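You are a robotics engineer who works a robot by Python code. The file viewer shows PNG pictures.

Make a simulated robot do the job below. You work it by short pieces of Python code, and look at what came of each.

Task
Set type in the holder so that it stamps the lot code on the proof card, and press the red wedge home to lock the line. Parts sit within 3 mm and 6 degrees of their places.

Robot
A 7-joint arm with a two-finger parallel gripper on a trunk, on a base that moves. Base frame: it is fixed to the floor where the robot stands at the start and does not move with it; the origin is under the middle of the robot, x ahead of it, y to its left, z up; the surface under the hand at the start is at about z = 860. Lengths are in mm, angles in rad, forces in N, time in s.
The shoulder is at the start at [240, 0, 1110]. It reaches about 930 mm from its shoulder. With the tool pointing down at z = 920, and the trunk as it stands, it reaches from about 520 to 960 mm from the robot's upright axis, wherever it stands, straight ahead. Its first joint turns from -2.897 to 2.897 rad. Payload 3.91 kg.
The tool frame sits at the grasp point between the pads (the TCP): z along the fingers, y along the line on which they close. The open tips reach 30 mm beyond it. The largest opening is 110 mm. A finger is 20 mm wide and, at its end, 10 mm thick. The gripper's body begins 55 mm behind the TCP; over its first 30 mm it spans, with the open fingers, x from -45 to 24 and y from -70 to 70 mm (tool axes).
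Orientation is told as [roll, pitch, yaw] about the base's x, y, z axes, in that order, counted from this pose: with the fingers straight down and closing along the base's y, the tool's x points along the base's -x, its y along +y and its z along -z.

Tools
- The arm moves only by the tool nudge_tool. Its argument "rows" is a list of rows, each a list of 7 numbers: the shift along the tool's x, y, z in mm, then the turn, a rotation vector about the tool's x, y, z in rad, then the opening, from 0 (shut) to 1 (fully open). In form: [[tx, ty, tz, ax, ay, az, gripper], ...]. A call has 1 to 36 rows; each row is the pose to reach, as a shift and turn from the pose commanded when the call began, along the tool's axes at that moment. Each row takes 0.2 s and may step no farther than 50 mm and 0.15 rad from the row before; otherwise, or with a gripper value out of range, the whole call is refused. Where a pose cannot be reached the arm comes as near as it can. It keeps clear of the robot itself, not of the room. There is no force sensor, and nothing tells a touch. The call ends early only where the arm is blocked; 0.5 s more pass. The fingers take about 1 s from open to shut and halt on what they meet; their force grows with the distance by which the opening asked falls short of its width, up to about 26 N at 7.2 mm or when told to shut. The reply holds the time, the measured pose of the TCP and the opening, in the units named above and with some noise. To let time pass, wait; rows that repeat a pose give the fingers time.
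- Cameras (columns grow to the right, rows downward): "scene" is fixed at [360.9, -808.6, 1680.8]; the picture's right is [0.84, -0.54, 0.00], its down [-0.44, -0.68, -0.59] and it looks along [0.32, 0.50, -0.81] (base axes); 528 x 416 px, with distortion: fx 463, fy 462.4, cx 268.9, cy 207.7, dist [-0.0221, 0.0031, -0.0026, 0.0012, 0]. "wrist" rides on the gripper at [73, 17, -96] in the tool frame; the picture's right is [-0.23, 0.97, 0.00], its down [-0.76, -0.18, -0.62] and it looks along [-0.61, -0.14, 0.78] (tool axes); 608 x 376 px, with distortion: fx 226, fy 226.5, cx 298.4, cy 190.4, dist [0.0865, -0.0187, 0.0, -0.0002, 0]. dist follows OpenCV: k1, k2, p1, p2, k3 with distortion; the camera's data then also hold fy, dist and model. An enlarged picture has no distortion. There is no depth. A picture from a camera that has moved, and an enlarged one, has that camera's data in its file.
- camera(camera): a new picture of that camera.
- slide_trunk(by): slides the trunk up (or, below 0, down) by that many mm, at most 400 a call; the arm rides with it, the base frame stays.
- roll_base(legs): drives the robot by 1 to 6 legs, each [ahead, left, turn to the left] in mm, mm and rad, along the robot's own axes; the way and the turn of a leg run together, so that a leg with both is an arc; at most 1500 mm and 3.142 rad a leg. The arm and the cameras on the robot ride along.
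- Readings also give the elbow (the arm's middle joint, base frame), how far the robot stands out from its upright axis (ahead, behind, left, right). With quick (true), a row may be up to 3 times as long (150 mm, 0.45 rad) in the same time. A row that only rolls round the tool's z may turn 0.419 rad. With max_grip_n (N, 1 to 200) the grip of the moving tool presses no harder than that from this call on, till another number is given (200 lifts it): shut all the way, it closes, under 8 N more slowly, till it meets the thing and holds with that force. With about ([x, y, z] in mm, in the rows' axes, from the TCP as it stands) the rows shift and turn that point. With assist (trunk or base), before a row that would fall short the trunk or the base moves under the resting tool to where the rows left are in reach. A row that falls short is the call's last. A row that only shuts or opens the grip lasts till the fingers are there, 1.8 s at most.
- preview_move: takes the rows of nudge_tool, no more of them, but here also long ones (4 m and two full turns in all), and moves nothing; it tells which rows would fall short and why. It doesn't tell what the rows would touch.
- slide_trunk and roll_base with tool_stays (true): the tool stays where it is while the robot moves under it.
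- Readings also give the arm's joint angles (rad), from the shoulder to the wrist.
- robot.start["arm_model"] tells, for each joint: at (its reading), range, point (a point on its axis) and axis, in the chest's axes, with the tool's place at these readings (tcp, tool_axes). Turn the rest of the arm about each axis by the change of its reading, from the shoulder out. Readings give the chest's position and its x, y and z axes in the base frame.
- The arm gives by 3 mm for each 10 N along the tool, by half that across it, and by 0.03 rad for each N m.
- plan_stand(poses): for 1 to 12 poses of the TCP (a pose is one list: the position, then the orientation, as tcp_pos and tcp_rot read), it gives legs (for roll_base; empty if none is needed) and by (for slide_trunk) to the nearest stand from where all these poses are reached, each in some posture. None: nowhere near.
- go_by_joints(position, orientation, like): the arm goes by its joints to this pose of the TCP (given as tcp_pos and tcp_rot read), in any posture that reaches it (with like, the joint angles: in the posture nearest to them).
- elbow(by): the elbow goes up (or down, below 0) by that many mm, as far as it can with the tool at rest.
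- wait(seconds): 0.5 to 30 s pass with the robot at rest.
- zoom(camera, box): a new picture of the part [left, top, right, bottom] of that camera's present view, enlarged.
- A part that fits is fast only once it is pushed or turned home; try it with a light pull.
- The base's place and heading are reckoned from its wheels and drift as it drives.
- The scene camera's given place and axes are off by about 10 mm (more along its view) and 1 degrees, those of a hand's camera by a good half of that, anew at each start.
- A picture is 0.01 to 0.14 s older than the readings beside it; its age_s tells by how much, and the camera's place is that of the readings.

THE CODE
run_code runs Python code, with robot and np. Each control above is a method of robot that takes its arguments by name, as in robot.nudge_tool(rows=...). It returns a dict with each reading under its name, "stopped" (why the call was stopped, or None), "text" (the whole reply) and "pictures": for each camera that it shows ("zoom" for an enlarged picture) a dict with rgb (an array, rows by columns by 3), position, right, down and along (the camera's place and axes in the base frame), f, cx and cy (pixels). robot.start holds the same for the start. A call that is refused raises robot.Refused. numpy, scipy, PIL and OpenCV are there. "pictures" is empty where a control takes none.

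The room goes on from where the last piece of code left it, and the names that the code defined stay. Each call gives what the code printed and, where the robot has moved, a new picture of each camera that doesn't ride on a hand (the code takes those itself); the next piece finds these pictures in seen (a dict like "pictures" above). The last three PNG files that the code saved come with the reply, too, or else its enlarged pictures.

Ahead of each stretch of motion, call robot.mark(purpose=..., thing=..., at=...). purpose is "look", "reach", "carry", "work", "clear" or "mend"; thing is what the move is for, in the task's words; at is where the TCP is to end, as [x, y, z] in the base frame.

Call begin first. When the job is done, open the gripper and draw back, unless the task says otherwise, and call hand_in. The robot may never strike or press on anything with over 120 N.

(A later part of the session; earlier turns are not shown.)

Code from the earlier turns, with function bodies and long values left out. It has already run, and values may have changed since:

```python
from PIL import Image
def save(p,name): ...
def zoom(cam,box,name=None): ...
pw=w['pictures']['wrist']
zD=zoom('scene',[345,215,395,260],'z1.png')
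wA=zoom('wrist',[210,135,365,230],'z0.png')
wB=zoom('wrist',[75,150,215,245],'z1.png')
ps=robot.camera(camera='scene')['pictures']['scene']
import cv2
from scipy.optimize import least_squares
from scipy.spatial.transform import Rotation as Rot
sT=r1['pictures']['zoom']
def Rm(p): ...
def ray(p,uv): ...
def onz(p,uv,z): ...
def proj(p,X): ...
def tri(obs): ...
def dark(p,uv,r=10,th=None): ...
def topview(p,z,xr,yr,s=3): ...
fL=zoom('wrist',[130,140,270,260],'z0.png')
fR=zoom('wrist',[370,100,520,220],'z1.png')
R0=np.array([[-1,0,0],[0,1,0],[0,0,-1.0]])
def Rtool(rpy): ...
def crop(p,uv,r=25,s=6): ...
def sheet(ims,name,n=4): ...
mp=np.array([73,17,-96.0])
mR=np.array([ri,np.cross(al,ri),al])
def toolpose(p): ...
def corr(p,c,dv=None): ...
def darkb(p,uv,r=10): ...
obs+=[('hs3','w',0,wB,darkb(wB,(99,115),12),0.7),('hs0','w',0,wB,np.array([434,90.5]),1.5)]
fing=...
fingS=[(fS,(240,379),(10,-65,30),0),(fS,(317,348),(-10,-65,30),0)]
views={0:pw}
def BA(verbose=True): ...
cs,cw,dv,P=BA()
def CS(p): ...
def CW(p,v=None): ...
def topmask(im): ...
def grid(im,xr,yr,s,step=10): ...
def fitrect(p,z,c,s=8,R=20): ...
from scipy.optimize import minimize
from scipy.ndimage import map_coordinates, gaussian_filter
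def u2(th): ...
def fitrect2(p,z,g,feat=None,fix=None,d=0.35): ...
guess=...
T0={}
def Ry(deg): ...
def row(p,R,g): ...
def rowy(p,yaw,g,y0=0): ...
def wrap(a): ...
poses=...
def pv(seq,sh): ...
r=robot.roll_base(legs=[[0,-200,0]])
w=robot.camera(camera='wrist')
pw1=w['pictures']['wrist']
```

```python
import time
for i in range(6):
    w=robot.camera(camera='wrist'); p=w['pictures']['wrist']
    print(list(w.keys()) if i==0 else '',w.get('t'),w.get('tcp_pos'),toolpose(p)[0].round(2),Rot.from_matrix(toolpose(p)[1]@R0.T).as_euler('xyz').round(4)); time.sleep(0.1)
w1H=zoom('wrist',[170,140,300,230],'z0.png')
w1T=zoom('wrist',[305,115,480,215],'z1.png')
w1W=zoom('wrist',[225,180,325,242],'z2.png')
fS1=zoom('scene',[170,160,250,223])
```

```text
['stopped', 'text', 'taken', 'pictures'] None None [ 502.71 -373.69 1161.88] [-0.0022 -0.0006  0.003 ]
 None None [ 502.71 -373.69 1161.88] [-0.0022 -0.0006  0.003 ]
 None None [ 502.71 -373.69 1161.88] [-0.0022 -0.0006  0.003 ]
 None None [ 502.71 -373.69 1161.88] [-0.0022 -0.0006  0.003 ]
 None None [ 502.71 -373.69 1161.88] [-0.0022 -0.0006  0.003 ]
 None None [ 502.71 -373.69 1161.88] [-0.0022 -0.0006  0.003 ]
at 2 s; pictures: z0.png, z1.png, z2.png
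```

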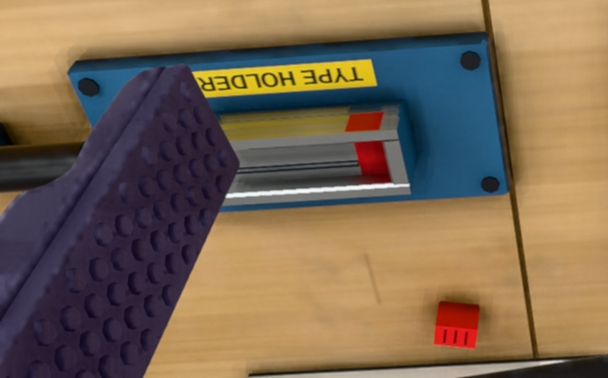

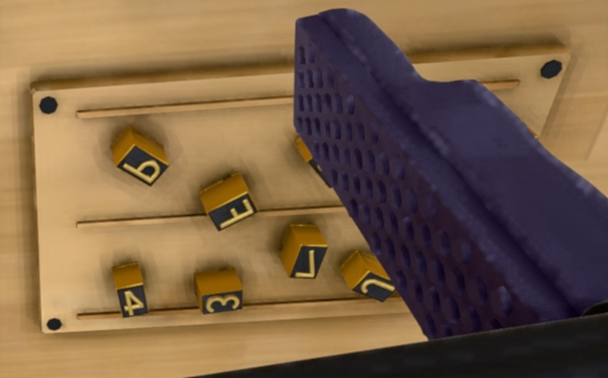

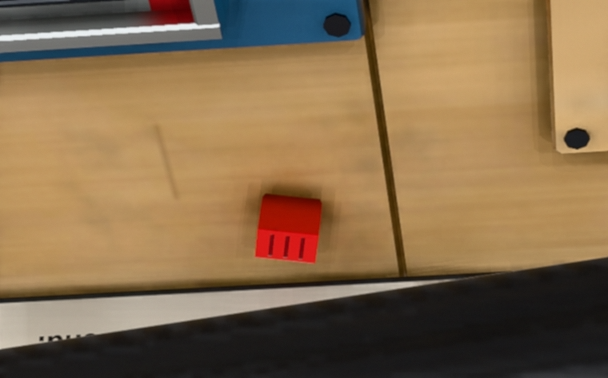

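```python
raw={}
def fuse(r,p):
    t,Rt=toolpose(p); t2=np.array(r['tcp_pos']); R2=Rtool(r['tcp_rot'])
    return (t+t2)/2, Rot.from_matrix([Rt,R2]).mean().as_matrix(), Rt.T@(t-t2)
def setpose(p,t,Rt):
    p['position']=t+Rt@mp; p['right'],p['down'],p['along']=mR@Rt.T; return p
def addview(v,r,pics):
    raw[v]=(r,toolpose(pics[0])); t,Rt,d=fuse(r,pics[0])
    for p in pics: setpose(p,t,Rt)
    views[v]=pics[0]; return t,Rt,d
print(addview(0,robot.start,[pw,wA,wB,fL,fR])[2], addview(1,r,[pw1,w1H,w1T,w1W])[2])
dv[1]=np.zeros(6)
def addscrew(n,p,v,uv,r=12,sg=0.5):
    obs.append((n,'s' if v is None else 'w',v,p,(darkb if n[0]=='h' else dark)(p,uv,r),sg))
addscrew('ts0',w1T,1,(551,69),14);addscrew('ts2',w1W,1,(576,138),18,0.8);addscrew('ts3',w1T,1,(48,104))
addscrew('hs0',w1H,1,(470,60),14,.7);addscrew('hs1',w1H,1,(489,184),12,.7);addscrew('hs3',w1H,1,(88,87),14,.7)
def addblock(k,p,v,z=None,g=None):
    z=z or ztop; q=CS(p) if v is None else CW(p,v)
    f=fitrect2(q,z,(*(T0[k] if g is None else g),22.5,14.6),fix=True); X=np.r_[f[:2],z]
    sg=0.15*p['f']/np.linalg.norm(X-q['position'])
    for s_ in (-1,1):
        obs.append((f'b{k}{s_:+d}','s' if v is None else 'w',v,p,proj(q,X+np.r_[u2(f[2])*11*s_,0])[0],sg*1.4))
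    return f
ztop=896.3
for k in guess:
    addblock(k,sT,None); addblock(k,wA,0)
for k in '74F3P': print(k,addblock(k,w1T,1).round(1))
import inspect
levels=['ts','hs','b']
def BA(verbose=True):
    names=sorted({o[0] for o in obs}); vids=sorted(views); ni={n:i for i,n in enumerate(names)}
    X0=[]
    for n in names:
        oo=[(CS(o[3]) if o[1]=='s' else CW(o[3],o[2]),o[4]) for o in obs if o[0]==n]
        X0.append(tri(oo)[0] if len({tuple(o[0]['position']) for o in oo})>1 else onz(oo[0][0],oo[0][1],875))
    x0=np.r_[cs,cw,np.concatenate([dv.get(v,np.zeros(6)) for v in vids]),np.ravel(X0)]
    groups={}
    for n,c,v,p,uv,sg in obs: groups.setdefault(id(p),[c,v,p,[],[],[]]); g=groups[id(p)]; g[3].append(ni[n]); g[4].append(uv); g[5].append(sg)
    def un(x): return x[:6],x[6:12],dict(zip(vids,x[12:12+6*len(vids)].reshape(-1,6))),x[12+6*len(vids):].reshape(-1,3)
    def res(x):
        cs,cw,dv,P=un(x); r=[cs/np.array([8,8,14,.012,.012,.012]),cw/np.array([4,4,6,.008,.008,.008])]
        for v in vids: r.append(dv[v]/(np.array([4,4,.5,.0012,.0012,.01]) if v==0 else np.array([.5,.5,.5,.0015,.0015,.0015])))
        for c,v,p,ii,uv,sg in groups.values():
            q=corr(p,cs) if c=='s' else corr(p,cw,dv[v])
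            r.append(((proj(q,P[ii])-np.array(uv))/np.array(sg)[:,None]).ravel())
        for p,uv,X in fing:
            t,Rt=toolpose(p); r.append((proj(corr(p,cw),t+Rt@np.array(X))[0]-uv)/(p['f']/720*3.0))
        for p,uv,X,v in fingS:
            t,Rt=toolpose(views[v]); r.append((proj(corr(p,cs),t+dv[v][:3]+Rt@np.array(X))[0]-uv)/(p['f']/3213*6))
        for g in levels:
            z=np.array([P[ni[n]][2] for n in names if n.startswith(g)])
            if len(z): r.append((z-z.mean())/0.1)
        return np.concatenate(r)
    s=least_squares(res,x0,x_scale='jac'); a,b,c,P=un(s.x)
    sd=np.sqrt(np.diag(np.linalg.inv(s.jac.T@s.jac))); SP=un(sd)[3]
    print('cost',round(2*s.cost,1),'dof',len(s.fun)-len(s.x)); print('cs',a.round(4),'cw',b.round(4),'sd',sd[6:12].round(4))
    if verbose:
        for v in vids: print('dv',v,c[v].round(4))
        for n in names:
            if n[0]!='b' or n[1]=='R': print(n,P[ni[n]].round(2),SP[ni[n]].round(2))
    return a,b,c,dict(zip(names,P))
def upd():
    global ztop
    ztop=np.mean([P[n][2] for n in P if n[0]=='b'])
    for k in guess:
        a,b=P[f'b{k}+1'],P[f'b{k}-1']; T0[k]=np.r_[(a+b)[:2]/2,np.degrees(np.arctan2(*(a-b)[1::-1]))]
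    print(round(ztop,2),{k:T0[k].round(1).tolist() for k in 'R5274'})
cs,cw,dv,P=BA(); upd()
```

```text
[-0.90370524 -0.79581624  0.69790815] [-0.91199118  0.40757114  1.0162885 ]
7 [ 745.6 -238.4  -15.5   22.5   14.6   39.7]
4 [ 753.3 -336.3    2.8   22.5   14.6   39.4]
F [ 701.2 -274.9  -68.1   22.5   14.6   19.4]
3 [ 764.8 -280.7   89.8   22.5   14.6   18.1]
P [ 661.1 -319.6   45.4   22.5   14.6   31.9]
cost 932.9 dof 96
cs [-7.1294 -4.725  -8.7744  0.0168  0.0024 -0.006 ] cw [ 0.3422  5.3291  2.9846 -0.0064 -0.009   0.0078] sd [0.5524 0.5035 0.7271 0.0025 0.0032 0.0033]
dv 0 [-2.9445  1.7954  0.3971 -0.0031 -0.0027 -0.0014]
dv 1 [ 0.0649 -0.0501 -0.417   0.0051  0.0046  0.0003]
bR+1 [ 719.91 -180.46  893.82] [2.72 1.77 2.63]
bR-1 [ 701.65 -168.01  893.8 ] [2.6  1.8  2.63]
hs0 [ 635.74 -444.23  872.85] [2.04 1.3  2.98]
hs1 [ 706.04 -453.8   872.85] [2.64 1.54 2.98]
hs2 [ 680.66 -632.22  872.83] [2.65 2.78 2.98]
hs3 [ 610.95 -621.56  872.8 ] [2.09 2.54 2.98]
ts0 [ 662.66 -111.36  871.79] [2.47 2.14 2.84]
ts1 [ 811.54 -131.67  871.83] [3.6  2.28 2.84]
ts2 [ 776.81 -380.09  871.82] [3.13 1.49 2.84]
ts3 [ 627.83 -359.76  871.85] [1.89 0.98 2.84]
893.82 {'R': [710.8, -174.2, -34.3], '5': [697.0, -131.5, -6.5], '2': [681.5, -222.5, 31.7], '7': [742.9, -233.3, -15.8], '4': [750.0, -331.5, 3.0]}
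at 2 s; pictures: none, as the robot has not moved
```

```python
obs=[o for o in obs if not(o[0][0]=='b' and o[2]==1)]
cs,cw,dv,P=BA(False); upd()
for k in '74F3P': print(k,T0[k].round(1),addblock(k,w1T,1).round(1))
cs,cw,dv,P=BA(); upd()
```

```text
cost 20.1 dof 76
cs [ 1.8221 -3.7323 -9.3     0.0169  0.0053 -0.0064] cw [ 1.2776  4.2411  2.7349  0.0004 -0.0031  0.0073] sd [0.5631 0.5215 0.7302 0.0027 0.0033 0.0033]
895.03 {'R': [714.4, -179.5, -34.3], '5': [700.6, -136.9, -6.5], '2': [685.2, -227.7, 31.6], '7': [746.3, -237.6, -15.9], '4': [753.6, -335.9, 2.9]}
7 [ 746.3 -237.6  -15.9] [ 746.3 -237.7  -15.6   22.5   14.6   39.6]
4 [ 753.6 -335.9    2.9] [ 753.7 -336.     2.8   22.5   14.6   39.3]
F [ 703.  -277.8  -68.6] [ 703.1 -277.9  -68.6   22.5   14.6   41. ]
3 [ 765.4 -285.5   87.9] [ 765.4 -285.6   88.9   22.5   14.6   28.6]
P [ 664.3 -322.    45.7] [ 664.3 -322.    44.8   22.5   14.6   52.7]
cost 22.6 dof 96
cs [ 1.7269 -3.9481 -9.8855  0.0171  0.005  -0.0065] cw [ 1.2372  4.1938  2.7332  0.0007 -0.0033  0.0072] sd [0.5566 0.5024 0.7299 0.0025 0.0032 0.0033]
dv 0 [ 0.9067 -2.7088  0.0243 -0.0005 -0.0001  0.0016]
dv 1 [-0.0225  0.0418 -0.0436  0.0008  0.0002  0.    ]
bR+1 [ 723.91 -185.63  894.81] [2.75 1.74 2.62]
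bR-1 [ 705.65 -173.18  894.8 ] [2.63 1.77 2.62]
hs0 [ 639.48 -448.22  873.36] [2.07 1.34 2.97]
hs1 [ 710.38 -458.06  873.36] [2.68 1.59 2.97]
hs2 [ 685.22 -637.01  873.35] [2.69 2.85 2.97]
hs3 [ 614.77 -626.99  873.35] [2.13 2.61 2.97]
ts0 [ 665.83 -116.27  873.32] [2.49 2.11 2.82]
ts1 [ 815.12 -137.13  873.32] [3.63 2.25 2.82]
ts2 [ 780.79 -384.71  873.32] [3.17 1.52 2.82]
ts3 [ 631.32 -363.86  873.32] [1.92 1.   2.82]
894.82 {'R': [714.8, -179.4, -34.3], '5': [700.9, -136.7, -6.5], '2': [685.6, -227.6, 31.6], '7': [746.7, -237.5, -15.8], '4': [754.0, -335.9, 2.8]}
at 2 s; pictures: none, as the robot has not moved
```

```python
sH1=zoom('scene',[298,248,346,286],'z0.png')
sH2=zoom('scene',[318,280,366,318],'z1.png')
w1H2=zoom('wrist',[212,158,272,195],'z2.png'); setpose(w1H2,*toolpose(views[1]))
for p in (sH1,sH2,w1H2): print(p['f'],p['cx'],p['cy'])
```

```text
5077.2 -318.8 -443.5
5055.0 -535.6 -792.3
2313.9 875.8 330.2
at 2 s; pictures: z0.png, z1.png, z2.png
```

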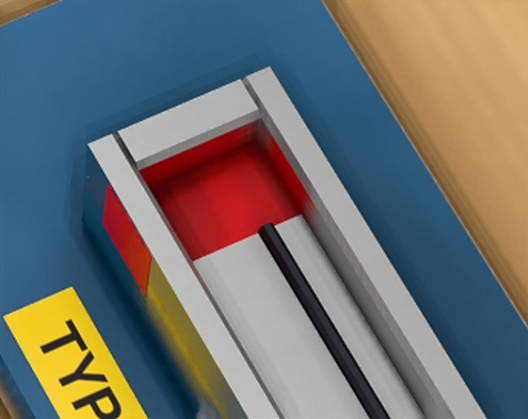

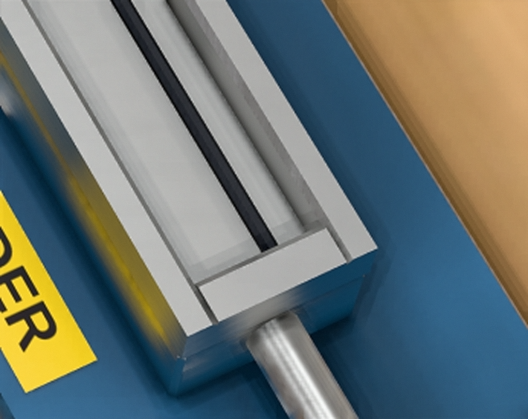

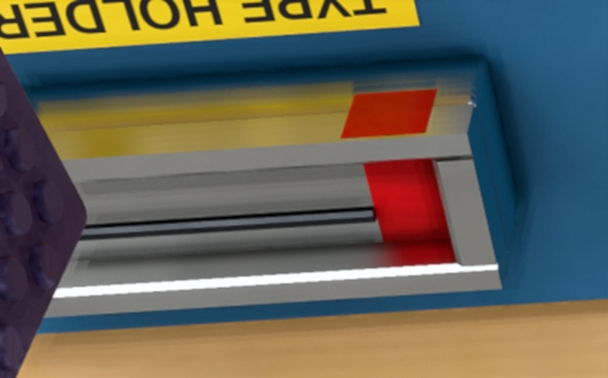

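```python
A,B,Cq=CS(sH1),CW(w1H2,1),CS(sH2)
for n,a,b in [('rim near',(88,145),(468,131)),('rim far',(270,67),(501,289)),('rib end',(265,226),(375,213)),('floor far',(303,214),(383,242))]:
    X,e=tri([(A,a),(B,b)]); print(n,X.round(2),np.round(e,2))
zr=tri([(A,(88,145)),(B,(468,131))])[0][2]/2+tri([(A,(270,67)),(B,(501,289))])[0][2]/2
c4=np.array([onz(A,(88,145),zr),onz(A,(270,67),zr),onz(Cq,(379,249),zr),onz(Cq,(187,336),zr)]); print(c4.round(2))
Hc=c4.mean(0); vv=(c4[0]+c4[1]-c4[2]-c4[3]); Hth=np.degrees(np.arctan2(vv[1],vv[0]))-90; print(Hc,Hth)
def loc(X): d=np.array(X)-Hc; return np.array([d[:2]@u2(Hth),d[:2]@u2(Hth+90),d[2]])
def glob(u,v,z): return Hc+np.r_[u*u2(Hth)+v*u2(Hth+90),z]
print([loc(c).round(2) for c in c4])
for n,p,uv in [('near wall inner top',A,(112,135)),('far wall inner top',A,(244,79)),('red endwall top inner n',A,(135,160)),('red endwall top inner f',A,(256,106)),('handle endwall n',Cq,(198,287)),('handle endwall f',Cq,(326,229)),('near inner',Cq,(213,324)),('far inner',Cq,(352,260))]:
    print(n,loc(onz(p,uv,zr)).round(2))
for n,a,b in [('rib end',(265,226),(375,213)),('floor far',(303,214),(383,242))]: print(n,loc(tri([(A,a),(B,b)])[0]).round(2))
# wedge
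Wq=CW(w1W,1); D=CS(zD)
for a,b in [((223,160),(319,235)),((290,149),(316,263)),((326,237),(255,257)),((259,248),(258,229)),((248,294),(264,194))]:
    X,e=tri([(D,a),(Wq,b)]); print('wedge',X.round(2),np.round(e,2))
```

```text
rim near [ 652.74 -484.11  899.28] [0.06 0.06]
rim far [ 688.75 -489.49  900.28] [0.05 0.05]
rib end [ 672.29 -511.06  891.05] [0.16 0.16]
floor far [ 679.85 -512.41  890.04] [0.04 0.04]
[[ 652.63 -484.29  899.78]
 [ 688.91 -489.31  899.78]
 [ 673.32 -601.16  899.78]
 [ 637.04 -595.77  899.78]]
[ 662.97418395 -542.6320525   899.77775869] -7.945923161935312
[array([-18.31,  56.35,   0.  ]), array([18.31, 56.39,  0.  ]), array([ 18.34, -56.54,   0.  ]), array([-18.34, -56.21,   0.  ])]
near wall inner top [-13.55  56.31   0.  ]
far wall inner top [12.95 56.24  0.  ]
red endwall top inner n [-12.24  50.16   0.  ]
red endwall top inner f [12.23 50.52  0.  ]
handle endwall n [-12.37 -49.48   0.  ]
handle endwall f [ 12.18 -49.65   0.  ]
near inner [-13.4  -56.22   0.  ]
far inner [ 13.25 -56.3    0.  ]
rib end [ 4.86 32.56 -8.73]
floor far [12.54 32.26 -9.74]
wedge [ 801.5  -489.48  881.98] [0.04 0.04]
wedge [ 816.34 -495.11  881.65] [0.36 0.36]
wedge [ 807.47 -517.34  882.27] [0.22 0.22]
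wedge [ 793.17 -511.52  882.16] [0.02 0.02]
wedge [ 794.35 -511.73  861.58] [0. 0.]
at 2 s; pictures: none, as the robot has not moved
```

```python
cmd_p=np.array([502.0,-374.1,1162.6]); cmd_yaw=0.17; cmd_R=Ry(cmd_yaw); cmd_g=1.0; cmd_tilt=np.zeros(3)
def path(way,vmax=42,wmax=0.14,ease=True):
    """way: list of (pos,yaw,g); corners are rounded, speed eased; returns sampled (pos,yaw,g)"""
    K=np.array([[*cmd_p,cmd_yaw,cmd_g]]+[[*p,y,g] for p,y,g in way],float)
    pts=[K[0]]
    for i in range(1,len(K)-1):
        a,b,c=K[i-1],K[i],K[i+1]; la=np.linalg.norm((b-a)[:3]); lc=np.linalg.norm((c-b)[:3]); rr=min(25,.45*la,.45*lc)
        p0=b+(a-b)*rr/la; p1=b+(c-b)*rr/lc
        pts+=[(1-t)**2*p0+2*t*(1-t)*b+t*t*p1 for t in np.linspace(0,1,9)]
    pts.append(K[-1]); pts=np.array(pts); d=np.diff(pts,axis=0)
    c=np.maximum(np.linalg.norm(d[:,:3],axis=1)/vmax,np.abs(np.radians(d[:,3]))/wmax)+1e-9; s=np.r_[0,np.cumsum(c)]
    for n in range(1,60):
        v=np.minimum(1,np.minimum(np.arange(1,n+1),np.arange(n,0,-1))/3.0) if ease else np.ones(n)
        if v.sum()>=s[-1]: break
    ss=np.cumsum(v)/v.sum()*s[-1]
    return np.array([np.interp(ss,s,pts[:,j]) for j in range(5)]).T
def send(Q,tilt=None,**kw):
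    global cmd_p,cmd_yaw,cmd_R,cmd_g,cmd_tilt,last
    Q=np.atleast_2d(Q); rows=[]; tl=cmd_tilt if tilt is None else np.array(tilt)
    for i,q in enumerate(Q):
        tt=cmd_tilt+(tl-cmd_tilt)*(i+1)/len(Q)
        Rq=Rot.from_rotvec(tt).as_matrix()@Ry(q[3]); rv=Rot.from_matrix(cmd_R.T@Rq).as_rotvec()
        dz=-np.radians(q[3]-cmd_yaw)
        if abs(dz)>2 and rv[2]*dz<0: n=np.linalg.norm(rv); rv=rv/n*(n-2*np.pi)
        rows.append([float(x) for x in (*(cmd_R.T@(q[:3]-cmd_p)),*rv,np.clip(q[4],0,1))])
    r=robot.nudge_tool(rows=rows,**kw); last=r
    cmd_p=Q[-1,:3].copy(); cmd_yaw=float(Q[-1,3]); cmd_g=float(Q[-1,4]); cmd_R=Rq; cmd_tilt=tl
    e=Rot.from_matrix(Rtool(r['tcp_rot'])@cmd_R.T).as_rotvec()
    print('t',r['t'],'rows',len(rows),'stopped',r['stopped'],'tcp',r['tcp_pos'],'err',(np.array(r['tcp_pos'])-cmd_p).round(1),e.round(4),'grip',r['gripper_width'],'q',r['joint angles'],'chest',r['chest position'])
    return r
def wview(v,boxes):
    p=robot.camera(camera='wrist')['pictures']['wrist']; pics=[p]+[zoom('wrist',b) for b in boxes]
    t,Rt,d=addview(v,last,pics); dv[v]=np.zeros(6)
    print('view',v,'tool',t.round(2),'vs cmd',(t-cmd_p).round(2),Rot.from_matrix(Rt@cmd_R.T).as_rotvec().round(4),'cam-tcp',d.round(2)); return pics
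def wzoom(v,box,name=None):
    p=zoom('wrist',[float(b) for b in box],name); return setpose(p,*toolpose(views[v]))
def wat(v,X,wd=100,name=None):
    q=CW(views[v],v); c=(np.array(X)-q['position'])@Rm(q).T; x=c[:2]/c[2]; r2=x@x; k=views[v]['dist']; x=x*(1+k[0]*r2+k[1]*r2*r2)
    u,w_=q['cx']+q['f']*x[0],q['cy']+q['fy']*x[1]; h=wd*376/608
    u=np.clip(u,wd/2,607-wd/2); w_=np.clip(w_,h/2,375-h/2)
    return wzoom(v,[u-wd/2,w_-h/2,u+wd/2,w_+h/2],name)
def grasp_xy(k,up,off): return T0[k][:2]+off*u2(up+90)
upR=T0['R'][2]; gR=grasp_xy('R',upR,3.0); yR=upR+90
robot.mark(purpose='reach',thing='type R',at=[*gR,ztop+30-9])
Q=path([((*gR,1005),yR,0.36),((*gR,968),yR,0.36)]); print(len(Q))
send(Q)
pics=wview(2,[]); save(pics[0],'z0.png')
w2=wat(2,[*T0['R'][:2],ztop],260,'z1.png')
```

```text
11
t 5.3 rows 11 stopped None tcp [717.0, -176.6, 970.3] err [0.5 0.3 2.3] [-0.0028 -0.0005 -0.0015] grip 44.8 q [-0.993, 1.679, 1.48, 1.883, 1.438, 1.62, 1.276] chest [141.2, -199.0, 1109.4]
view 2 tool [ 717.07 -176.22  970.82] vs cmd [0.6  0.7  2.82] [-0.0036 -0.0009 -0.0023] cam-tcp [-0.69  0.31 -1.05]
at 5 s; pictures: scene, z0.png, z1.png
```

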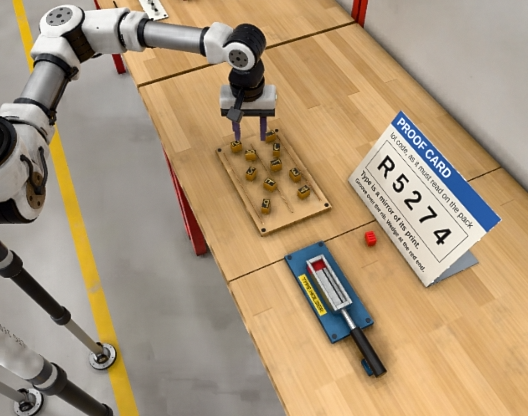

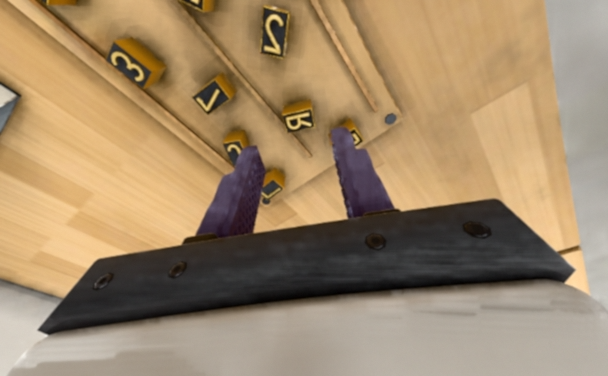

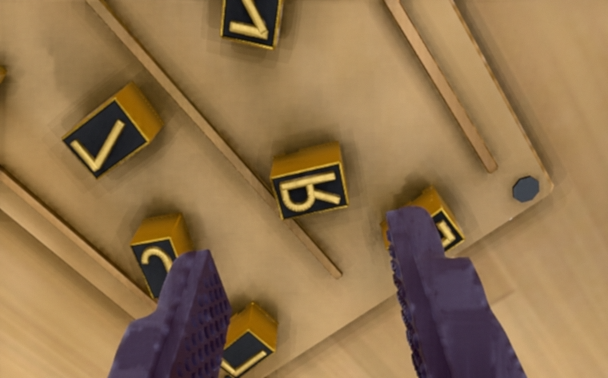

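```python
def fit_coarse(q,z,g,rng=4):
    best=None
    for dx in np.arange(-rng,rng+.1,2.0):
        for dy in np.arange(-rng,rng+.1,2.0):
            f=fitrect2(q,z,(g[0]+dx,g[1]+dy,g[2],22.5,14.6),fix=True)
            if best is None or f[-1]>best[-1]: best=f
    return best
def addb(k,v,wd=110,rng=2):
    p=wat(v,[*T0[k][:2],ztop],wd); f=fit_coarse(CW(p,v),ztop,T0[k],rng); f=addblock(k,p,v,g=f[:3]); print(k,T0[k].round(1),f.round(1)); return p,f
def overlay(q,lines,im=None,col=(0,255,0)):
    im=np.asarray(q['rgb']).astype(np.uint8).copy() if im is None else im
    for L in lines: cv2.polylines(im,[np.round(proj(q,np.array(L))*16).astype(np.int32)],False,col,1,cv2.LINE_AA,4)
    return im
def rect(c,th,a,b,z): return [np.r_[np.array(c[:2])+sa*a/2*u2(th)+sb*b/2*u2(th+90),z] for sa,sb in((1,1),(1,-1),(-1,-1),(-1,1),(1,1))]
ims=[]
for k in 'R723':
    p,f=addb(k,2); ims.append(overlay(CW(p,2),[rect(f,f[2],22.5,14.6,ztop)]))
sheet(ims,'z0.png',2)
addscrew('ts0',w2,2,(526,189),20,0.7)
cs,cw,dv,P=BA(); upd()
```

```text
R [ 714.8 -179.4  -34.3] [ 715.2 -176.1  -33.7   22.5   14.6   98.9]
7 [ 746.7 -237.5  -15.8] [ 746.6 -233.7  -15.3   22.5   14.6  107.4]
2 [ 685.6 -227.6   31.6] [ 686.1 -224.    31.8   22.5   14.6  112.7]
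3 [ 765.8 -285.4   88.2] [ 765.5 -281.1   88.2   22.5   14.6   81.4]
cost 30.9 dof 114
cs [  3.7343  -3.8289 -14.9615   0.0166   0.007   -0.0022] cw [ 0.6733  4.3576  2.0302  0.0002 -0.0075  0.0105] sd [0.4163 0.4182 0.6589 0.0018 0.0021 0.0024]
dv 0 [-0.2882 -0.5999  0.1528 -0.0004 -0.0003  0.0019]
dv 1 [-0.0317  0.3473 -0.2082  0.0011  0.0003  0.0004]
dv 2 [ 0.0235 -0.3306  0.0311 -0.0005 -0.0001  0.0001]
bR+1 [ 725.15 -182.07  892.14] [0.7  0.62 0.97]
bR-1 [ 706.57 -169.65  892.13] [0.67 0.61 0.97]
hs0 [ 641.21 -447.45  870.26] [0.99 0.77 1.17]
hs1 [ 712.78 -456.98  870.25] [1.18 0.82 1.17]
hs2 [ 688.2  -637.63  870.25] [1.58 1.31 1.17]
hs3 [ 617.17 -627.78  870.24] [1.34 1.24 1.17]
ts0 [ 666.17 -112.32  870.38] [0.65 0.67 1.03]
ts1 [ 816.96 -132.64  870.38] [0.98 0.86 1.03]
ts2 [ 783.39 -382.62  870.38] [1.11 0.75 1.03]
ts3 [ 632.5  -362.41  870.39] [0.76 0.61 1.03]
892.15 {'R': [715.9, -175.9, -33.8], '5': [701.7, -132.9, -6.2], '2': [686.5, -224.8, 32.0], '7': [748.2, -234.4, -15.3], '4': [756.1, -333.6, 3.2]}
at 5 s; pictures: z0.png
```

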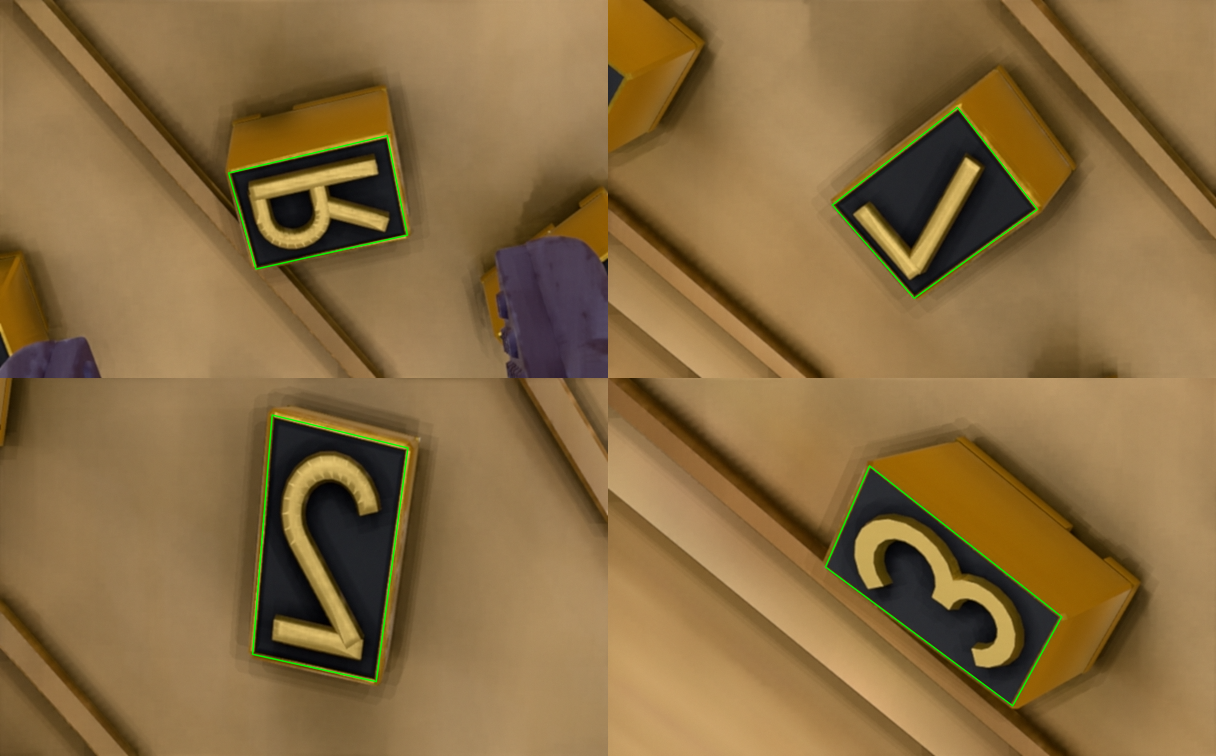

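```python
upR=T0['R'][2]; gR=grasp_xy('R',upR,2.5); yR=upR+90+0.1
tgt=np.r_[gR-np.array([0.5,0.3]),ztop+30-9]
robot.mark(purpose='reach',thing='type R',at=tgt.tolist())
send(path([(tgt,yR,0.32)],vmax=25))
pics=wview(3,[]); save(pics[0],'z0.png')
p3=wat(3,[*T0['R'][:2],ztop-5],170)
f=fit_coarse(CW(p3,3),ztop,T0['R'],2); print(f.round(2),T0['R'].round(2))
t,Rt=toolpose(views[3]); gw=last['gripper_width']/2
fl=[[t+Rt@np.array(x) for x in [(10,s*gw,10),(10,s*gw,30),(-10,s*gw,30),(-10,s*gw,10)]] for s in(-1,1)]
Image.fromarray(overlay(CW(p3,3),[rect(f,f[2],22.5,14.6,ztop)]+fl)).save('z1.png')
sz=zoom('scene',[225,125,285,172],'z2.png')
```

```text
t 6.9 rows 5 stopped None tcp [716.4, -175.1, 914.1] err [-0.3 -1.   1. ] [-0.0036 -0.0036  0.0015] grip 40.2 q [-1.0, 1.613, 1.578, 1.901, 1.532, 1.546, 1.258] chest [141.2, -199.0, 1109.4]
view 3 tool [ 716.48 -174.13  914.15] vs cmd [-0.27 -0.05  1.  ] [-0.0038 -0.0019  0.0023] cam-tcp [-1.69  0.94 -0.11]
[ 716.28 -176.06  -33.88   22.5    14.6   117.23] [ 715.86 -175.86  -33.75]
at 7 s; pictures: scene, z0.png, z1.png, z2.png
```

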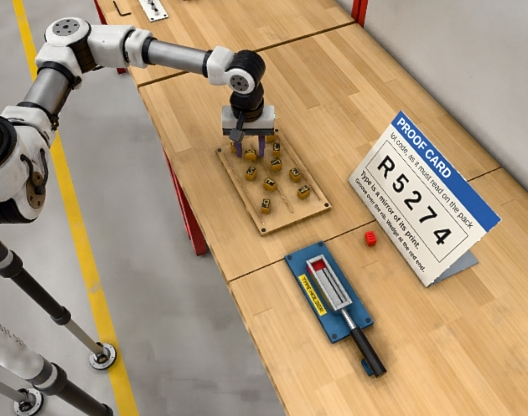

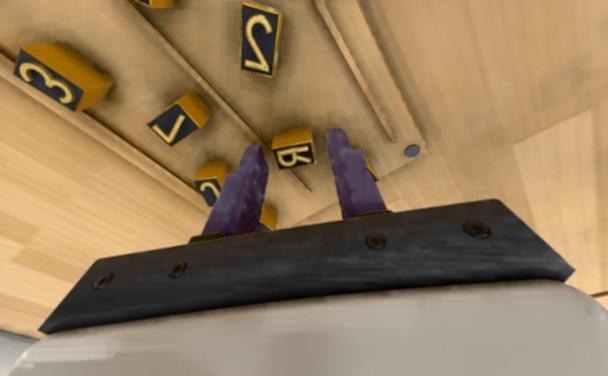

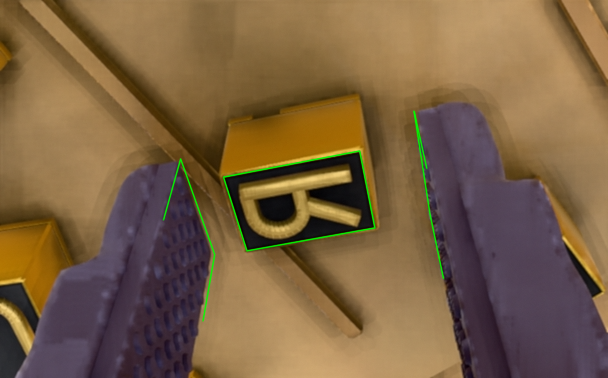

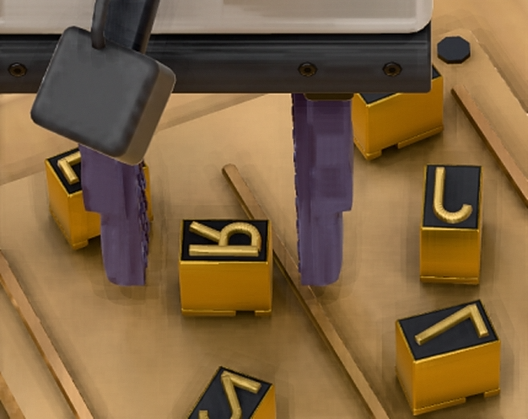

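```python
for k in 'R723': addb(k,3,130)
p=wat(3,P['ts0'],200); uv=proj(CW(p,3),P['ts0'])[0]; addscrew('ts0',p,3,uv,30,0.9)
fing+=[(p3,(180.5,158.5),(10,-20.1,30)),(p3,(414.5,111),(10,20.1,30))]
# holder rim corners as calibration points
obs+=[('rim0','s',None,sH1,np.array([88,145.]),1.2),('rim1','s',None,sH1,np.array([270,67.]),1.2),('rim2','s',None,sH2,np.array([379,249.]),1.2),('rim3','s',None,sH2,np.array([187,336.]),1.2),
      ('rim0','w',1,w1H2,np.array([468,131.]),2),('rim1','w',1,w1H2,np.array([501,289.]),2),('rim3','w',0,wB,np.array([149,170.]),1.5)]
levels=['ts','hs','b','rim']
cs,cw,dv,P=BA(); upd()
def updH():
    global Hc,Hth
    c4=np.array([P[f'rim{i}'] for i in range(4)]); Hc=c4.mean(0); vv=(c4[0]+c4[1]-c4[2]-c4[3]); Hth=np.degrees(np.arctan2(vv[1],vv[0]))-90
    hh=P['hs0']+P['hs1']-P['hs2']-P['hs3']; print('holder',Hc.round(2),round(Hth,2),'screws',round(np.degrees(np.arctan2(hh[1],hh[0]))-90,2),[loc(c).round(2).tolist() for c in c4])
updH()
```

```text
R [ 715.9 -175.9  -33.8] [ 716.3 -176.1  -34.    22.5   14.6  128. ]
7 [ 748.2 -234.4  -15.3] [ 748.6 -234.7  -15.    22.5   14.6  118.6]
2 [ 686.5 -224.8   32. ] [ 687.9 -224.4   33.    22.5   14.6   76.6]
3 [ 767.7 -282.6   88.4] [ 768.3 -283.    88.1   22.5   14.6   98.5]
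cost 95.9 dof 142
cs [  4.8727  -4.8728 -15.5919   0.0176   0.0078  -0.0036] cw [ 0.8142  4.2686  1.9516  0.0006 -0.0065  0.0108] sd [0.3406 0.3639 0.6323 0.0016 0.0018 0.0023]
dv 0 [ 0.1917 -0.0864  0.0647 -0.0007  0.0001  0.0007]
dv 1 [ 0.0233  0.4102 -0.031   0.0014  0.0004 -0.    ]
dv 2 [ 0.4032 -0.3901 -0.0417 -0.0008 -0.     -0.0008]
dv 3 [-0.4474 -0.0113 -0.0193  0.0009 -0.0005  0.0014]
bR+1 [ 725.39 -182.22  892.07] [0.53 0.48 0.81]
bR-1 [ 706.88 -169.82  892.06] [0.5  0.47 0.81]
hs0 [ 641.25 -447.71  870.43] [0.89 0.66 1.01]
hs1 [ 712.83 -457.33  870.43] [1.05 0.69 1.01]
hs2 [ 688.17 -638.07  870.43] [1.46 1.12 1.01]
hs3 [ 617.04 -628.18  870.42] [1.24 1.06 1.01]
rim0 [ 654.61 -483.97  897.16] [0.94 0.68 0.94]
rim1 [ 691.29 -489.05  897.19] [1.01 0.69 0.94]
rim2 [ 676.   -601.94  897.18] [1.26 0.92 0.95]
rim3 [ 639.39 -596.63  897.18] [1.18 0.92 0.94]
ts0 [ 666.36 -112.52  870.49] [0.49 0.52 0.85]
ts1 [ 817.18 -133.04  870.47] [0.76 0.7  0.85]
ts2 [ 783.53 -383.    870.47] [0.94 0.62 0.85]
ts3 [ 632.63 -362.59  870.47] [0.66 0.51 0.85]
892.08 {'R': [716.1, -176.0, -33.8], '5': [702.0, -133.0, -6.3], '2': [687.1, -224.7, 32.3], '7': [748.5, -234.6, -15.2], '4': [756.4, -333.9, 3.1]}
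holder [ 665.32 -542.9   897.18] -7.7 screws -7.7 [[-18.52, 56.96, -0.01], [18.52, 56.84, 0.01], [18.49, -57.08, 0.0], [-18.49, -56.72, 0.0]]
at 7 s; pictures: 075_zoom.png, 076_zoom.png, 077_zoom.png
```

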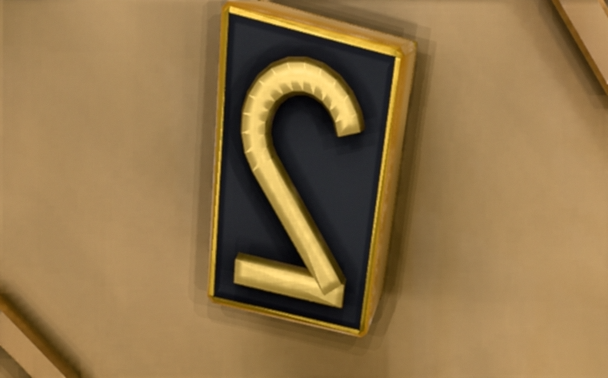

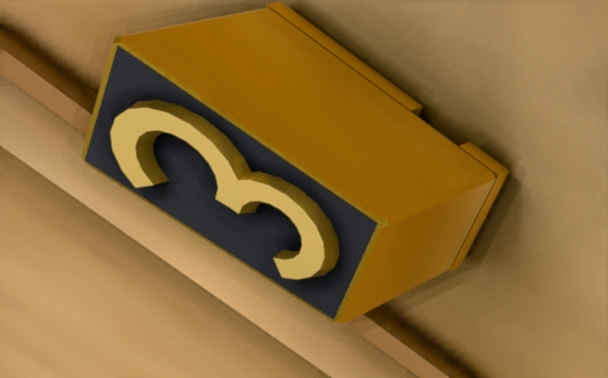

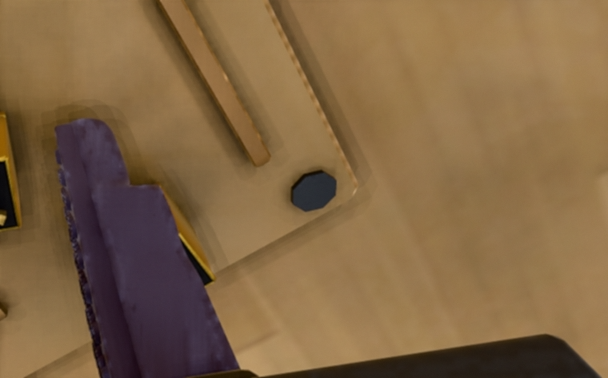

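```python
obs=[o for o in obs if not(o[0].startswith('b2') and o[2]==3)]
_fr=fitrect2
def fitrect2(p,z,g,feat=None,fix=None,d=0.35):
    return _fr(p,z,g,feat or (lambda im:-50*np.tanh((gaussian_filter(im[...,0]-im[...,2],0.5)-22)/35)),fix,d)
cs,cw,dv,P=BA(False); upd(); updH()
robot.mark(purpose='reach',thing='type R',at=cmd_p.tolist())
send([[*cmd_p,cmd_yaw,0.0]])
pics=wview(4,[])
def inhand(v,g=None,name=None,z=None):
    """pose of the held type's dark top in the tool frame, from the wrist picture (top height z given or fitted by size)"""
    t,Rt=toolpose(views[v]); p=wat(v,t+Rt@np.array([2,0,26]),110)
    q=corr(setpose(dict(p),np.zeros(3),Ry(90)),cw)   # tool at origin, yaw 90: world x = -tool y, world y = -tool x
    return p,q
p,q=inhand(4); t,Rt=toolpose(views[4]); zz=ztop-t[2]
for dz in (-1,0,1): print(dz,fitrect2(q,zz+dz,fit_coarse(q,zz+dz,(0,-2,0),2)[:5]).round(2))
f=fitrect2(q,zz,fit_coarse(q,zz,(0,-2,0),2)[:5])
Image.fromarray(overlay(q,[rect(f,f[2],f[3],f[4],zz),rect(f,f[2],24,16,zz),rect(f,f[2],24,16,zz-20)])).save('z0.png'); save(p,'z1.png')
```

```text
cost 40.3 dof 138
cs [  3.7702  -4.1649 -14.9484   0.0169   0.0069  -0.0028] cw [ 0.7313  4.3316  2.0499  0.0002 -0.0069  0.0102] sd [0.3439 0.3643 0.632  0.0016 0.0018 0.0023]
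892.25 {'R': [716.0, -176.1, -33.8], '5': [701.8, -133.1, -6.3], '2': [686.6, -224.9, 32.0], '7': [748.3, -234.6, -15.2], '4': [756.2, -333.8, 3.1]}
holder [ 665.21 -542.64  897.18] -7.7 screws -7.7 [[-18.51, 56.91, -0.01], [18.51, 56.82, 0.01], [18.48, -57.04, 0.0], [-18.48, -56.69, 0.0]]
t 7.5 rows 1 stopped None tcp [716.3, -175.2, 914.3] err [-0.4 -1.1  1.2] [-0.0036 -0.0036  0.0015] grip 23.1 q [-1.0, 1.614, 1.578, 1.901, 1.531, 1.548, 1.258] chest [141.2, -199.0, 1109.4]
view 4 tool [ 716.37 -174.24  914.34] vs cmd [-0.38 -0.16  1.2 ] [-0.0038 -0.0018  0.0023] cam-tcp [-1.68  0.94 -0.09]
-1 [ 1.51 -1.04  0.07 22.64 14.43 36.58]
0 [ 1.82 -1.6   0.04 23.37 14.3  37.74]
1 [ 1.66 -2.16  0.05 23.17 14.18 37.74]
at 8 s; pictures: scene, z0.png, z1.png
```

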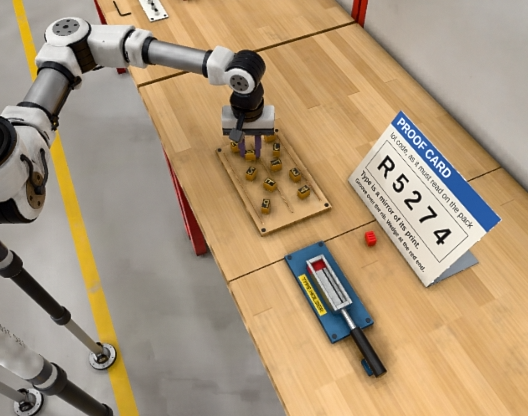

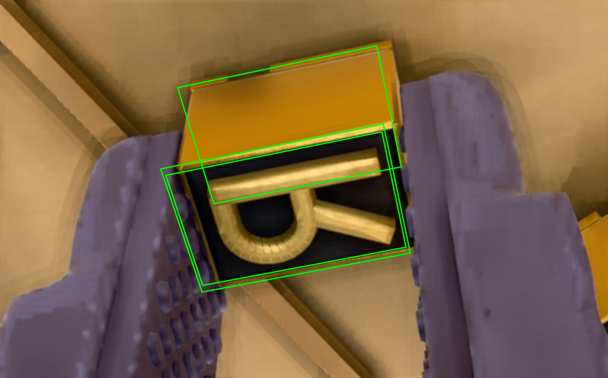

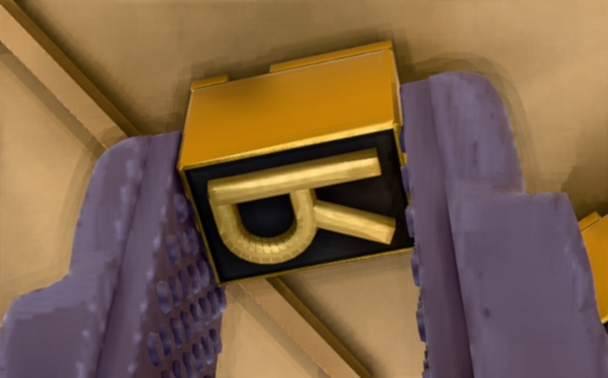

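```python
def fitrect2(p,z,g,feat=None,fix=None,d=0.25):
    return _fr(p,z,g,feat or (lambda im:-50*np.tanh((im[...,0]-45)/25)),fix,d)
def fitfine(q,z,g,size=(22.6,14.6),rng=1.0,free=False,feat=None):
    im=np.asarray(q['rgb']).astype(float); F=gaussian_filter(-np.tanh((im[...,0]-45)/25) if feat is None else feat(im),0.8); t=np.linspace(-.85,.85,40)
    def val(x,dd=0.2):
        r=0
        for o,sg in((-dd,1),(dd,-1)):
            a,b=x[3]/2+o,x[4]/2+o
            L=np.r_[np.c_[t*x[3]/2,0*t+b],np.c_[t*x[3]/2,0*t-b],np.c_[0*t+a,t*x[4]/2],np.c_[0*t-a,t*x[4]/2]]
            X=np.c_[x[:2]+L[:,:1]*u2(x[2])+L[:,1:]*u2(x[2]+90),np.full(len(L),z)]
            r+=sg*map_coordinates(F,proj(q,X).T[::-1],order=1).mean()
        return -r
    c=[np.r_[g[0]+dx,g[1]+dy,g[2]+da,size] for dx in np.arange(-rng,rng+.01,.25) for dy in np.arange(-rng,rng+.01,.25) for da in(-1.5,0,1.5)]
    x=min(c,key=lambda x:val(x,.3)); n=5 if free else 3
    s=minimize(lambda y:val(np.r_[y,x[n:]]),x[:n],method='Nelder-Mead',options=dict(initial_simplex=np.vstack([x[:n],x[:n]+np.diag([.2,.2,.7,.2,.2][:n])]),xatol=.005,fatol=1e-4))
    x[:n]=s.x; return np.r_[x,-s.fun]
print('open view',fitfine(CW(p3,3),ztop,T0['R'],free=True).round(2))
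f=fitfine(q,zz,(0,-1.5,0),free=True); print(zz,f.round(2))
Image.fromarray(overlay(q,[rect(f,f[2],f[3],f[4],zz),rect(f,f[2],24,16,zz-0.2)[1:3],rect(f,f[2],24,16,zz-20)[1:3]])).save('z0.png')
# body corners on the face toward the camera
for nm,uv in [('top L',(178,168)),('top R',(399,122)),('body bottom L',(190,89)),('body bottom R',(392,49)),('foot L',(191,81)),('foot R',(391,41)),('groove a',(228,75)),('groove b',(271,66))]:
    o,d=ray(q,uv); yy=f[1]-8+(0.6 if nm[0] in 'fg' else 0); X=o+d*(yy-o[1])/d[1]; print(nm,(X-np.r_[f[:2],zz]).round(2))
fR_in=f; pR_in=p
```

```text
open view [ 716.03 -176.    -33.85   22.27   14.31    1.33]
-22.09767827024507 [ 0.21 -1.6  -0.01 22.43 14.44  1.48]
top L [11.57 -8.    0.74]
top R [-12.06  -8.     0.38]
body bottom L [ 11.92  -8.   -18.72]
body bottom R [-12.15  -8.   -18.08]
foot L [ 12.28  -7.4  -22.39]
foot R [-12.08  -7.4  -21.79]
groove a [  7.66  -7.4  -21.87]
groove b [  2.38  -7.4  -21.86]
at 8 s; pictures: z0.png
```

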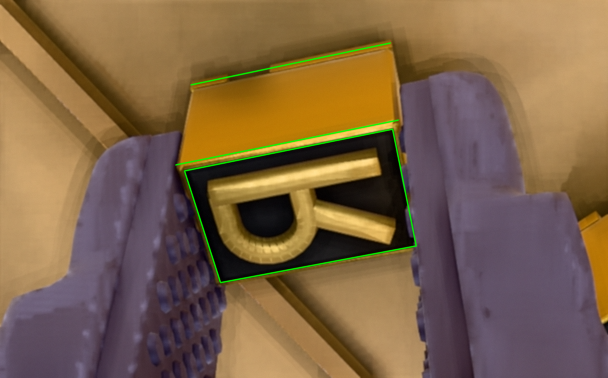

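```python
inR=np.array([0.21,-1.6,-22.1])
hov=glob(-inR[0],-38.5-inR[1],10+44)+np.array([0.3,0.1,-1.0]); yP=Hth+90
robot.mark(purpose='carry',thing='type R',at=(hov-[0,0,20]).tolist())
send(path([((*cmd_p[:2],972),cmd_yaw,0),((*hov[:2],978),yP,0),(hov,yP,0)]))
pics=wview(5,[]); save(pics[0],'z0.png')
p5=wat(5,glob(0,-35,0),170)
def holder_lines():
    L=[[glob(u,v,0) for u,v in((18.5,56.9),(18.5,-56.9),(-18.5,-56.9),(-18.5,56.9),(18.5,56.9))]]
    L+=[[glob(s*13.4,-56.9,0),glob(s*13.4,56.9,0)] for s in(-1,1)]+[[glob(-12.4,s*50,0),glob(12.4,s*50,0)] for s in(-1,1)]
    return L
Image.fromarray(overlay(CW(p5,5),holder_lines())).save('z1.png')
s5=zoom('scene',[305,262,375,317],'z2.png')
```

```text
t 10.7 rows 14 stopped None tcp [661.8, -578.9, 950.9] err [1.4 0.2 0.7] [ 0.0004  0.003  -0.0004] grip 0.0 q [-0.028, 1.728, 1.621, 1.525, 1.408, 1.527, 0.22] chest [141.3, -199.0, 1109.4]
view 5 tool [ 662.13 -578.41  950.14] vs cmd [ 1.78  0.67 -0.03] [-0.0001  0.0028 -0.0008] cam-tcp [-1.06 -0.54  1.51]
at 11 s; pictures: scene, z0.png, z1.png, z2.png
```

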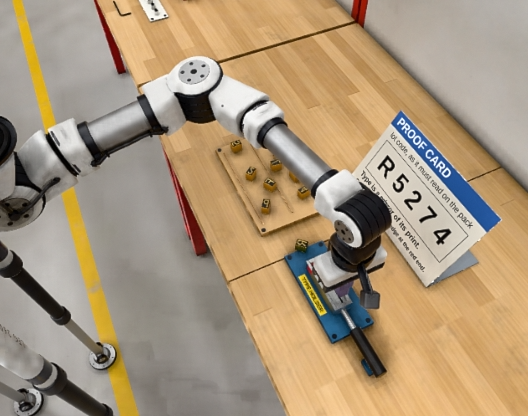

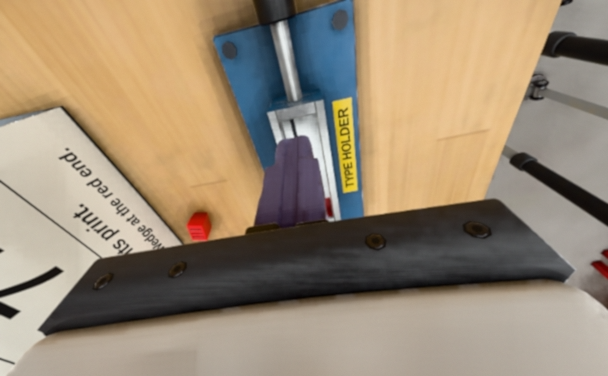

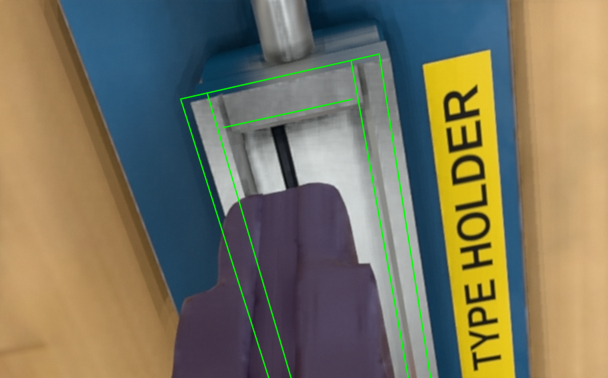

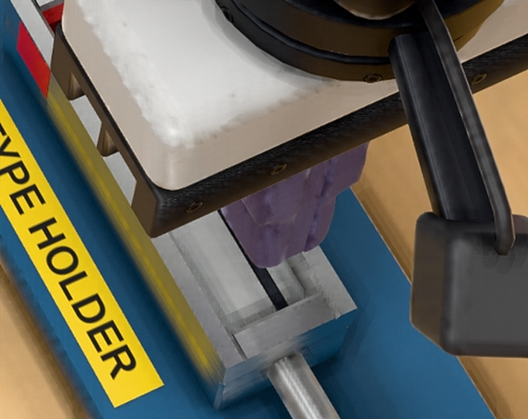

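```python
sR=zoom('scene',[278,227,326,265],'z0.png')
sT2=zoom('scene',[205,115,345,245],'z1.png')
```

```text
at 11 s; pictures: z0.png, z1.png
```

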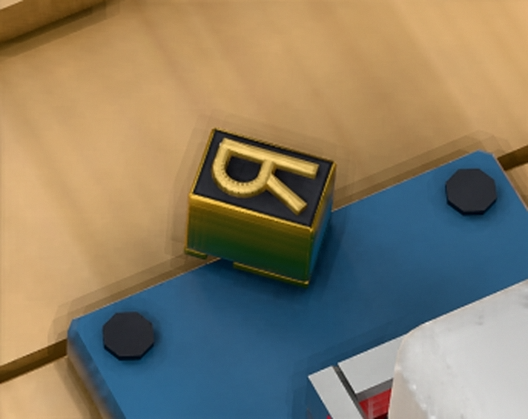

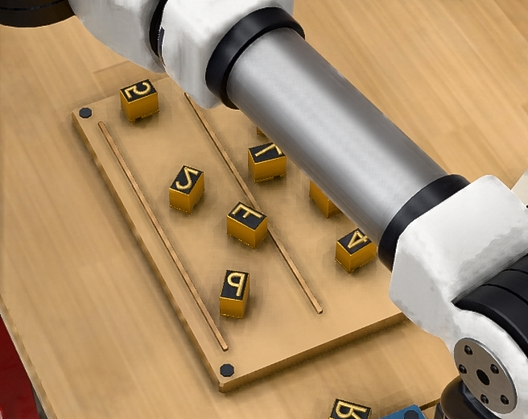

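```python
for k in '527F4P':
    print(k,(fitrect2(CS(sT2),ztop,(*T0[k],22.5,14.6),feat=lambda im:-im[...,0],fix=True)[:3]-fitrect2(CS(sT),ztop,(*T0[k],22.5,14.6),feat=lambda im:-im[...,0],fix=True)[:3]).round(1))
qR=CS(sR)
uvs=np.array([(215.5,131),(332,164),(311,218),(193,191),(183,251),(307,287)],float)
loc3=np.array([(11.2,-7.2,0),(-11.2,-7.2,0),(-11.2,7.2,0),(11.2,7.2,0),(12,7.4,-22),(-12,7.4,-22)])
print([onz(qR,uv,891.5).round(1).tolist() for uv in uvs[:4]])
def rs(x): return np.r_[(proj(qR,x[:3]+Rot.from_euler('zyx',x[3:]).apply(loc3))-uvs).ravel(),(x[2]-891.5)/0.5]
s=least_squares(rs,[670,-445,891.5,2.3,0,0]); print(s.x[:3].round(2),np.degrees(s.x[3:]).round(1),s.fun.round(1),loc(s.x[:3]))
fRn=fitfine(qR,891.5,(*s.x[:2],np.degrees(s.x[3])),size=(22.4,14.4),free=True,feat=lambda im:-np.tanh((im[...,0]-65)/30)); print(fRn.round(2))
pa=wat(5,glob(0,-52,0),100,'z0.png'); pb=wat(5,(P['hs2']+P['hs3'])/2,190,'z1.png')
print(proj(CW(pa,5),[P['rim2'],P['rim3']]).round(0),proj(CW(pb,5),[P['hs2'],P['hs3']]).round(0))
pwd=wat(5,[807,-502,872],70,'z2.png')
```

```text
5 [-0. -0.  0.]
2 [-0.  -0.   0.4]
7 [-0.2 -0.  -1.1]
F [ 0. -0. -0.]
4 [-0.1 -0.1  0.2]
P [ 0.  -0.   0.1]
[[672.3, -430.1, 891.5], [686.2, -447.7, 891.5], [676.2, -455.0, 891.5], [661.4, -438.5, 891.5]]
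[ 674.22 -442.57  891.29] [128.8   1.4  -1.1] [-0.3 -3.2 -0.1 -4.1 -0.1  4.8  0.4 -0.9  0.2  2.3 -0.1  1.  -0.4] [ -4.4839906  100.37721571  -5.8862929 ]
[ 673.79 -443.07  128.6    22.48   14.49    1.24]
[[128. 178.]
 [465. 105.]] [[135. 151.]
 [482.  60.]]
at 11 s; pictures: z0.png, z1.png, z2.png
```

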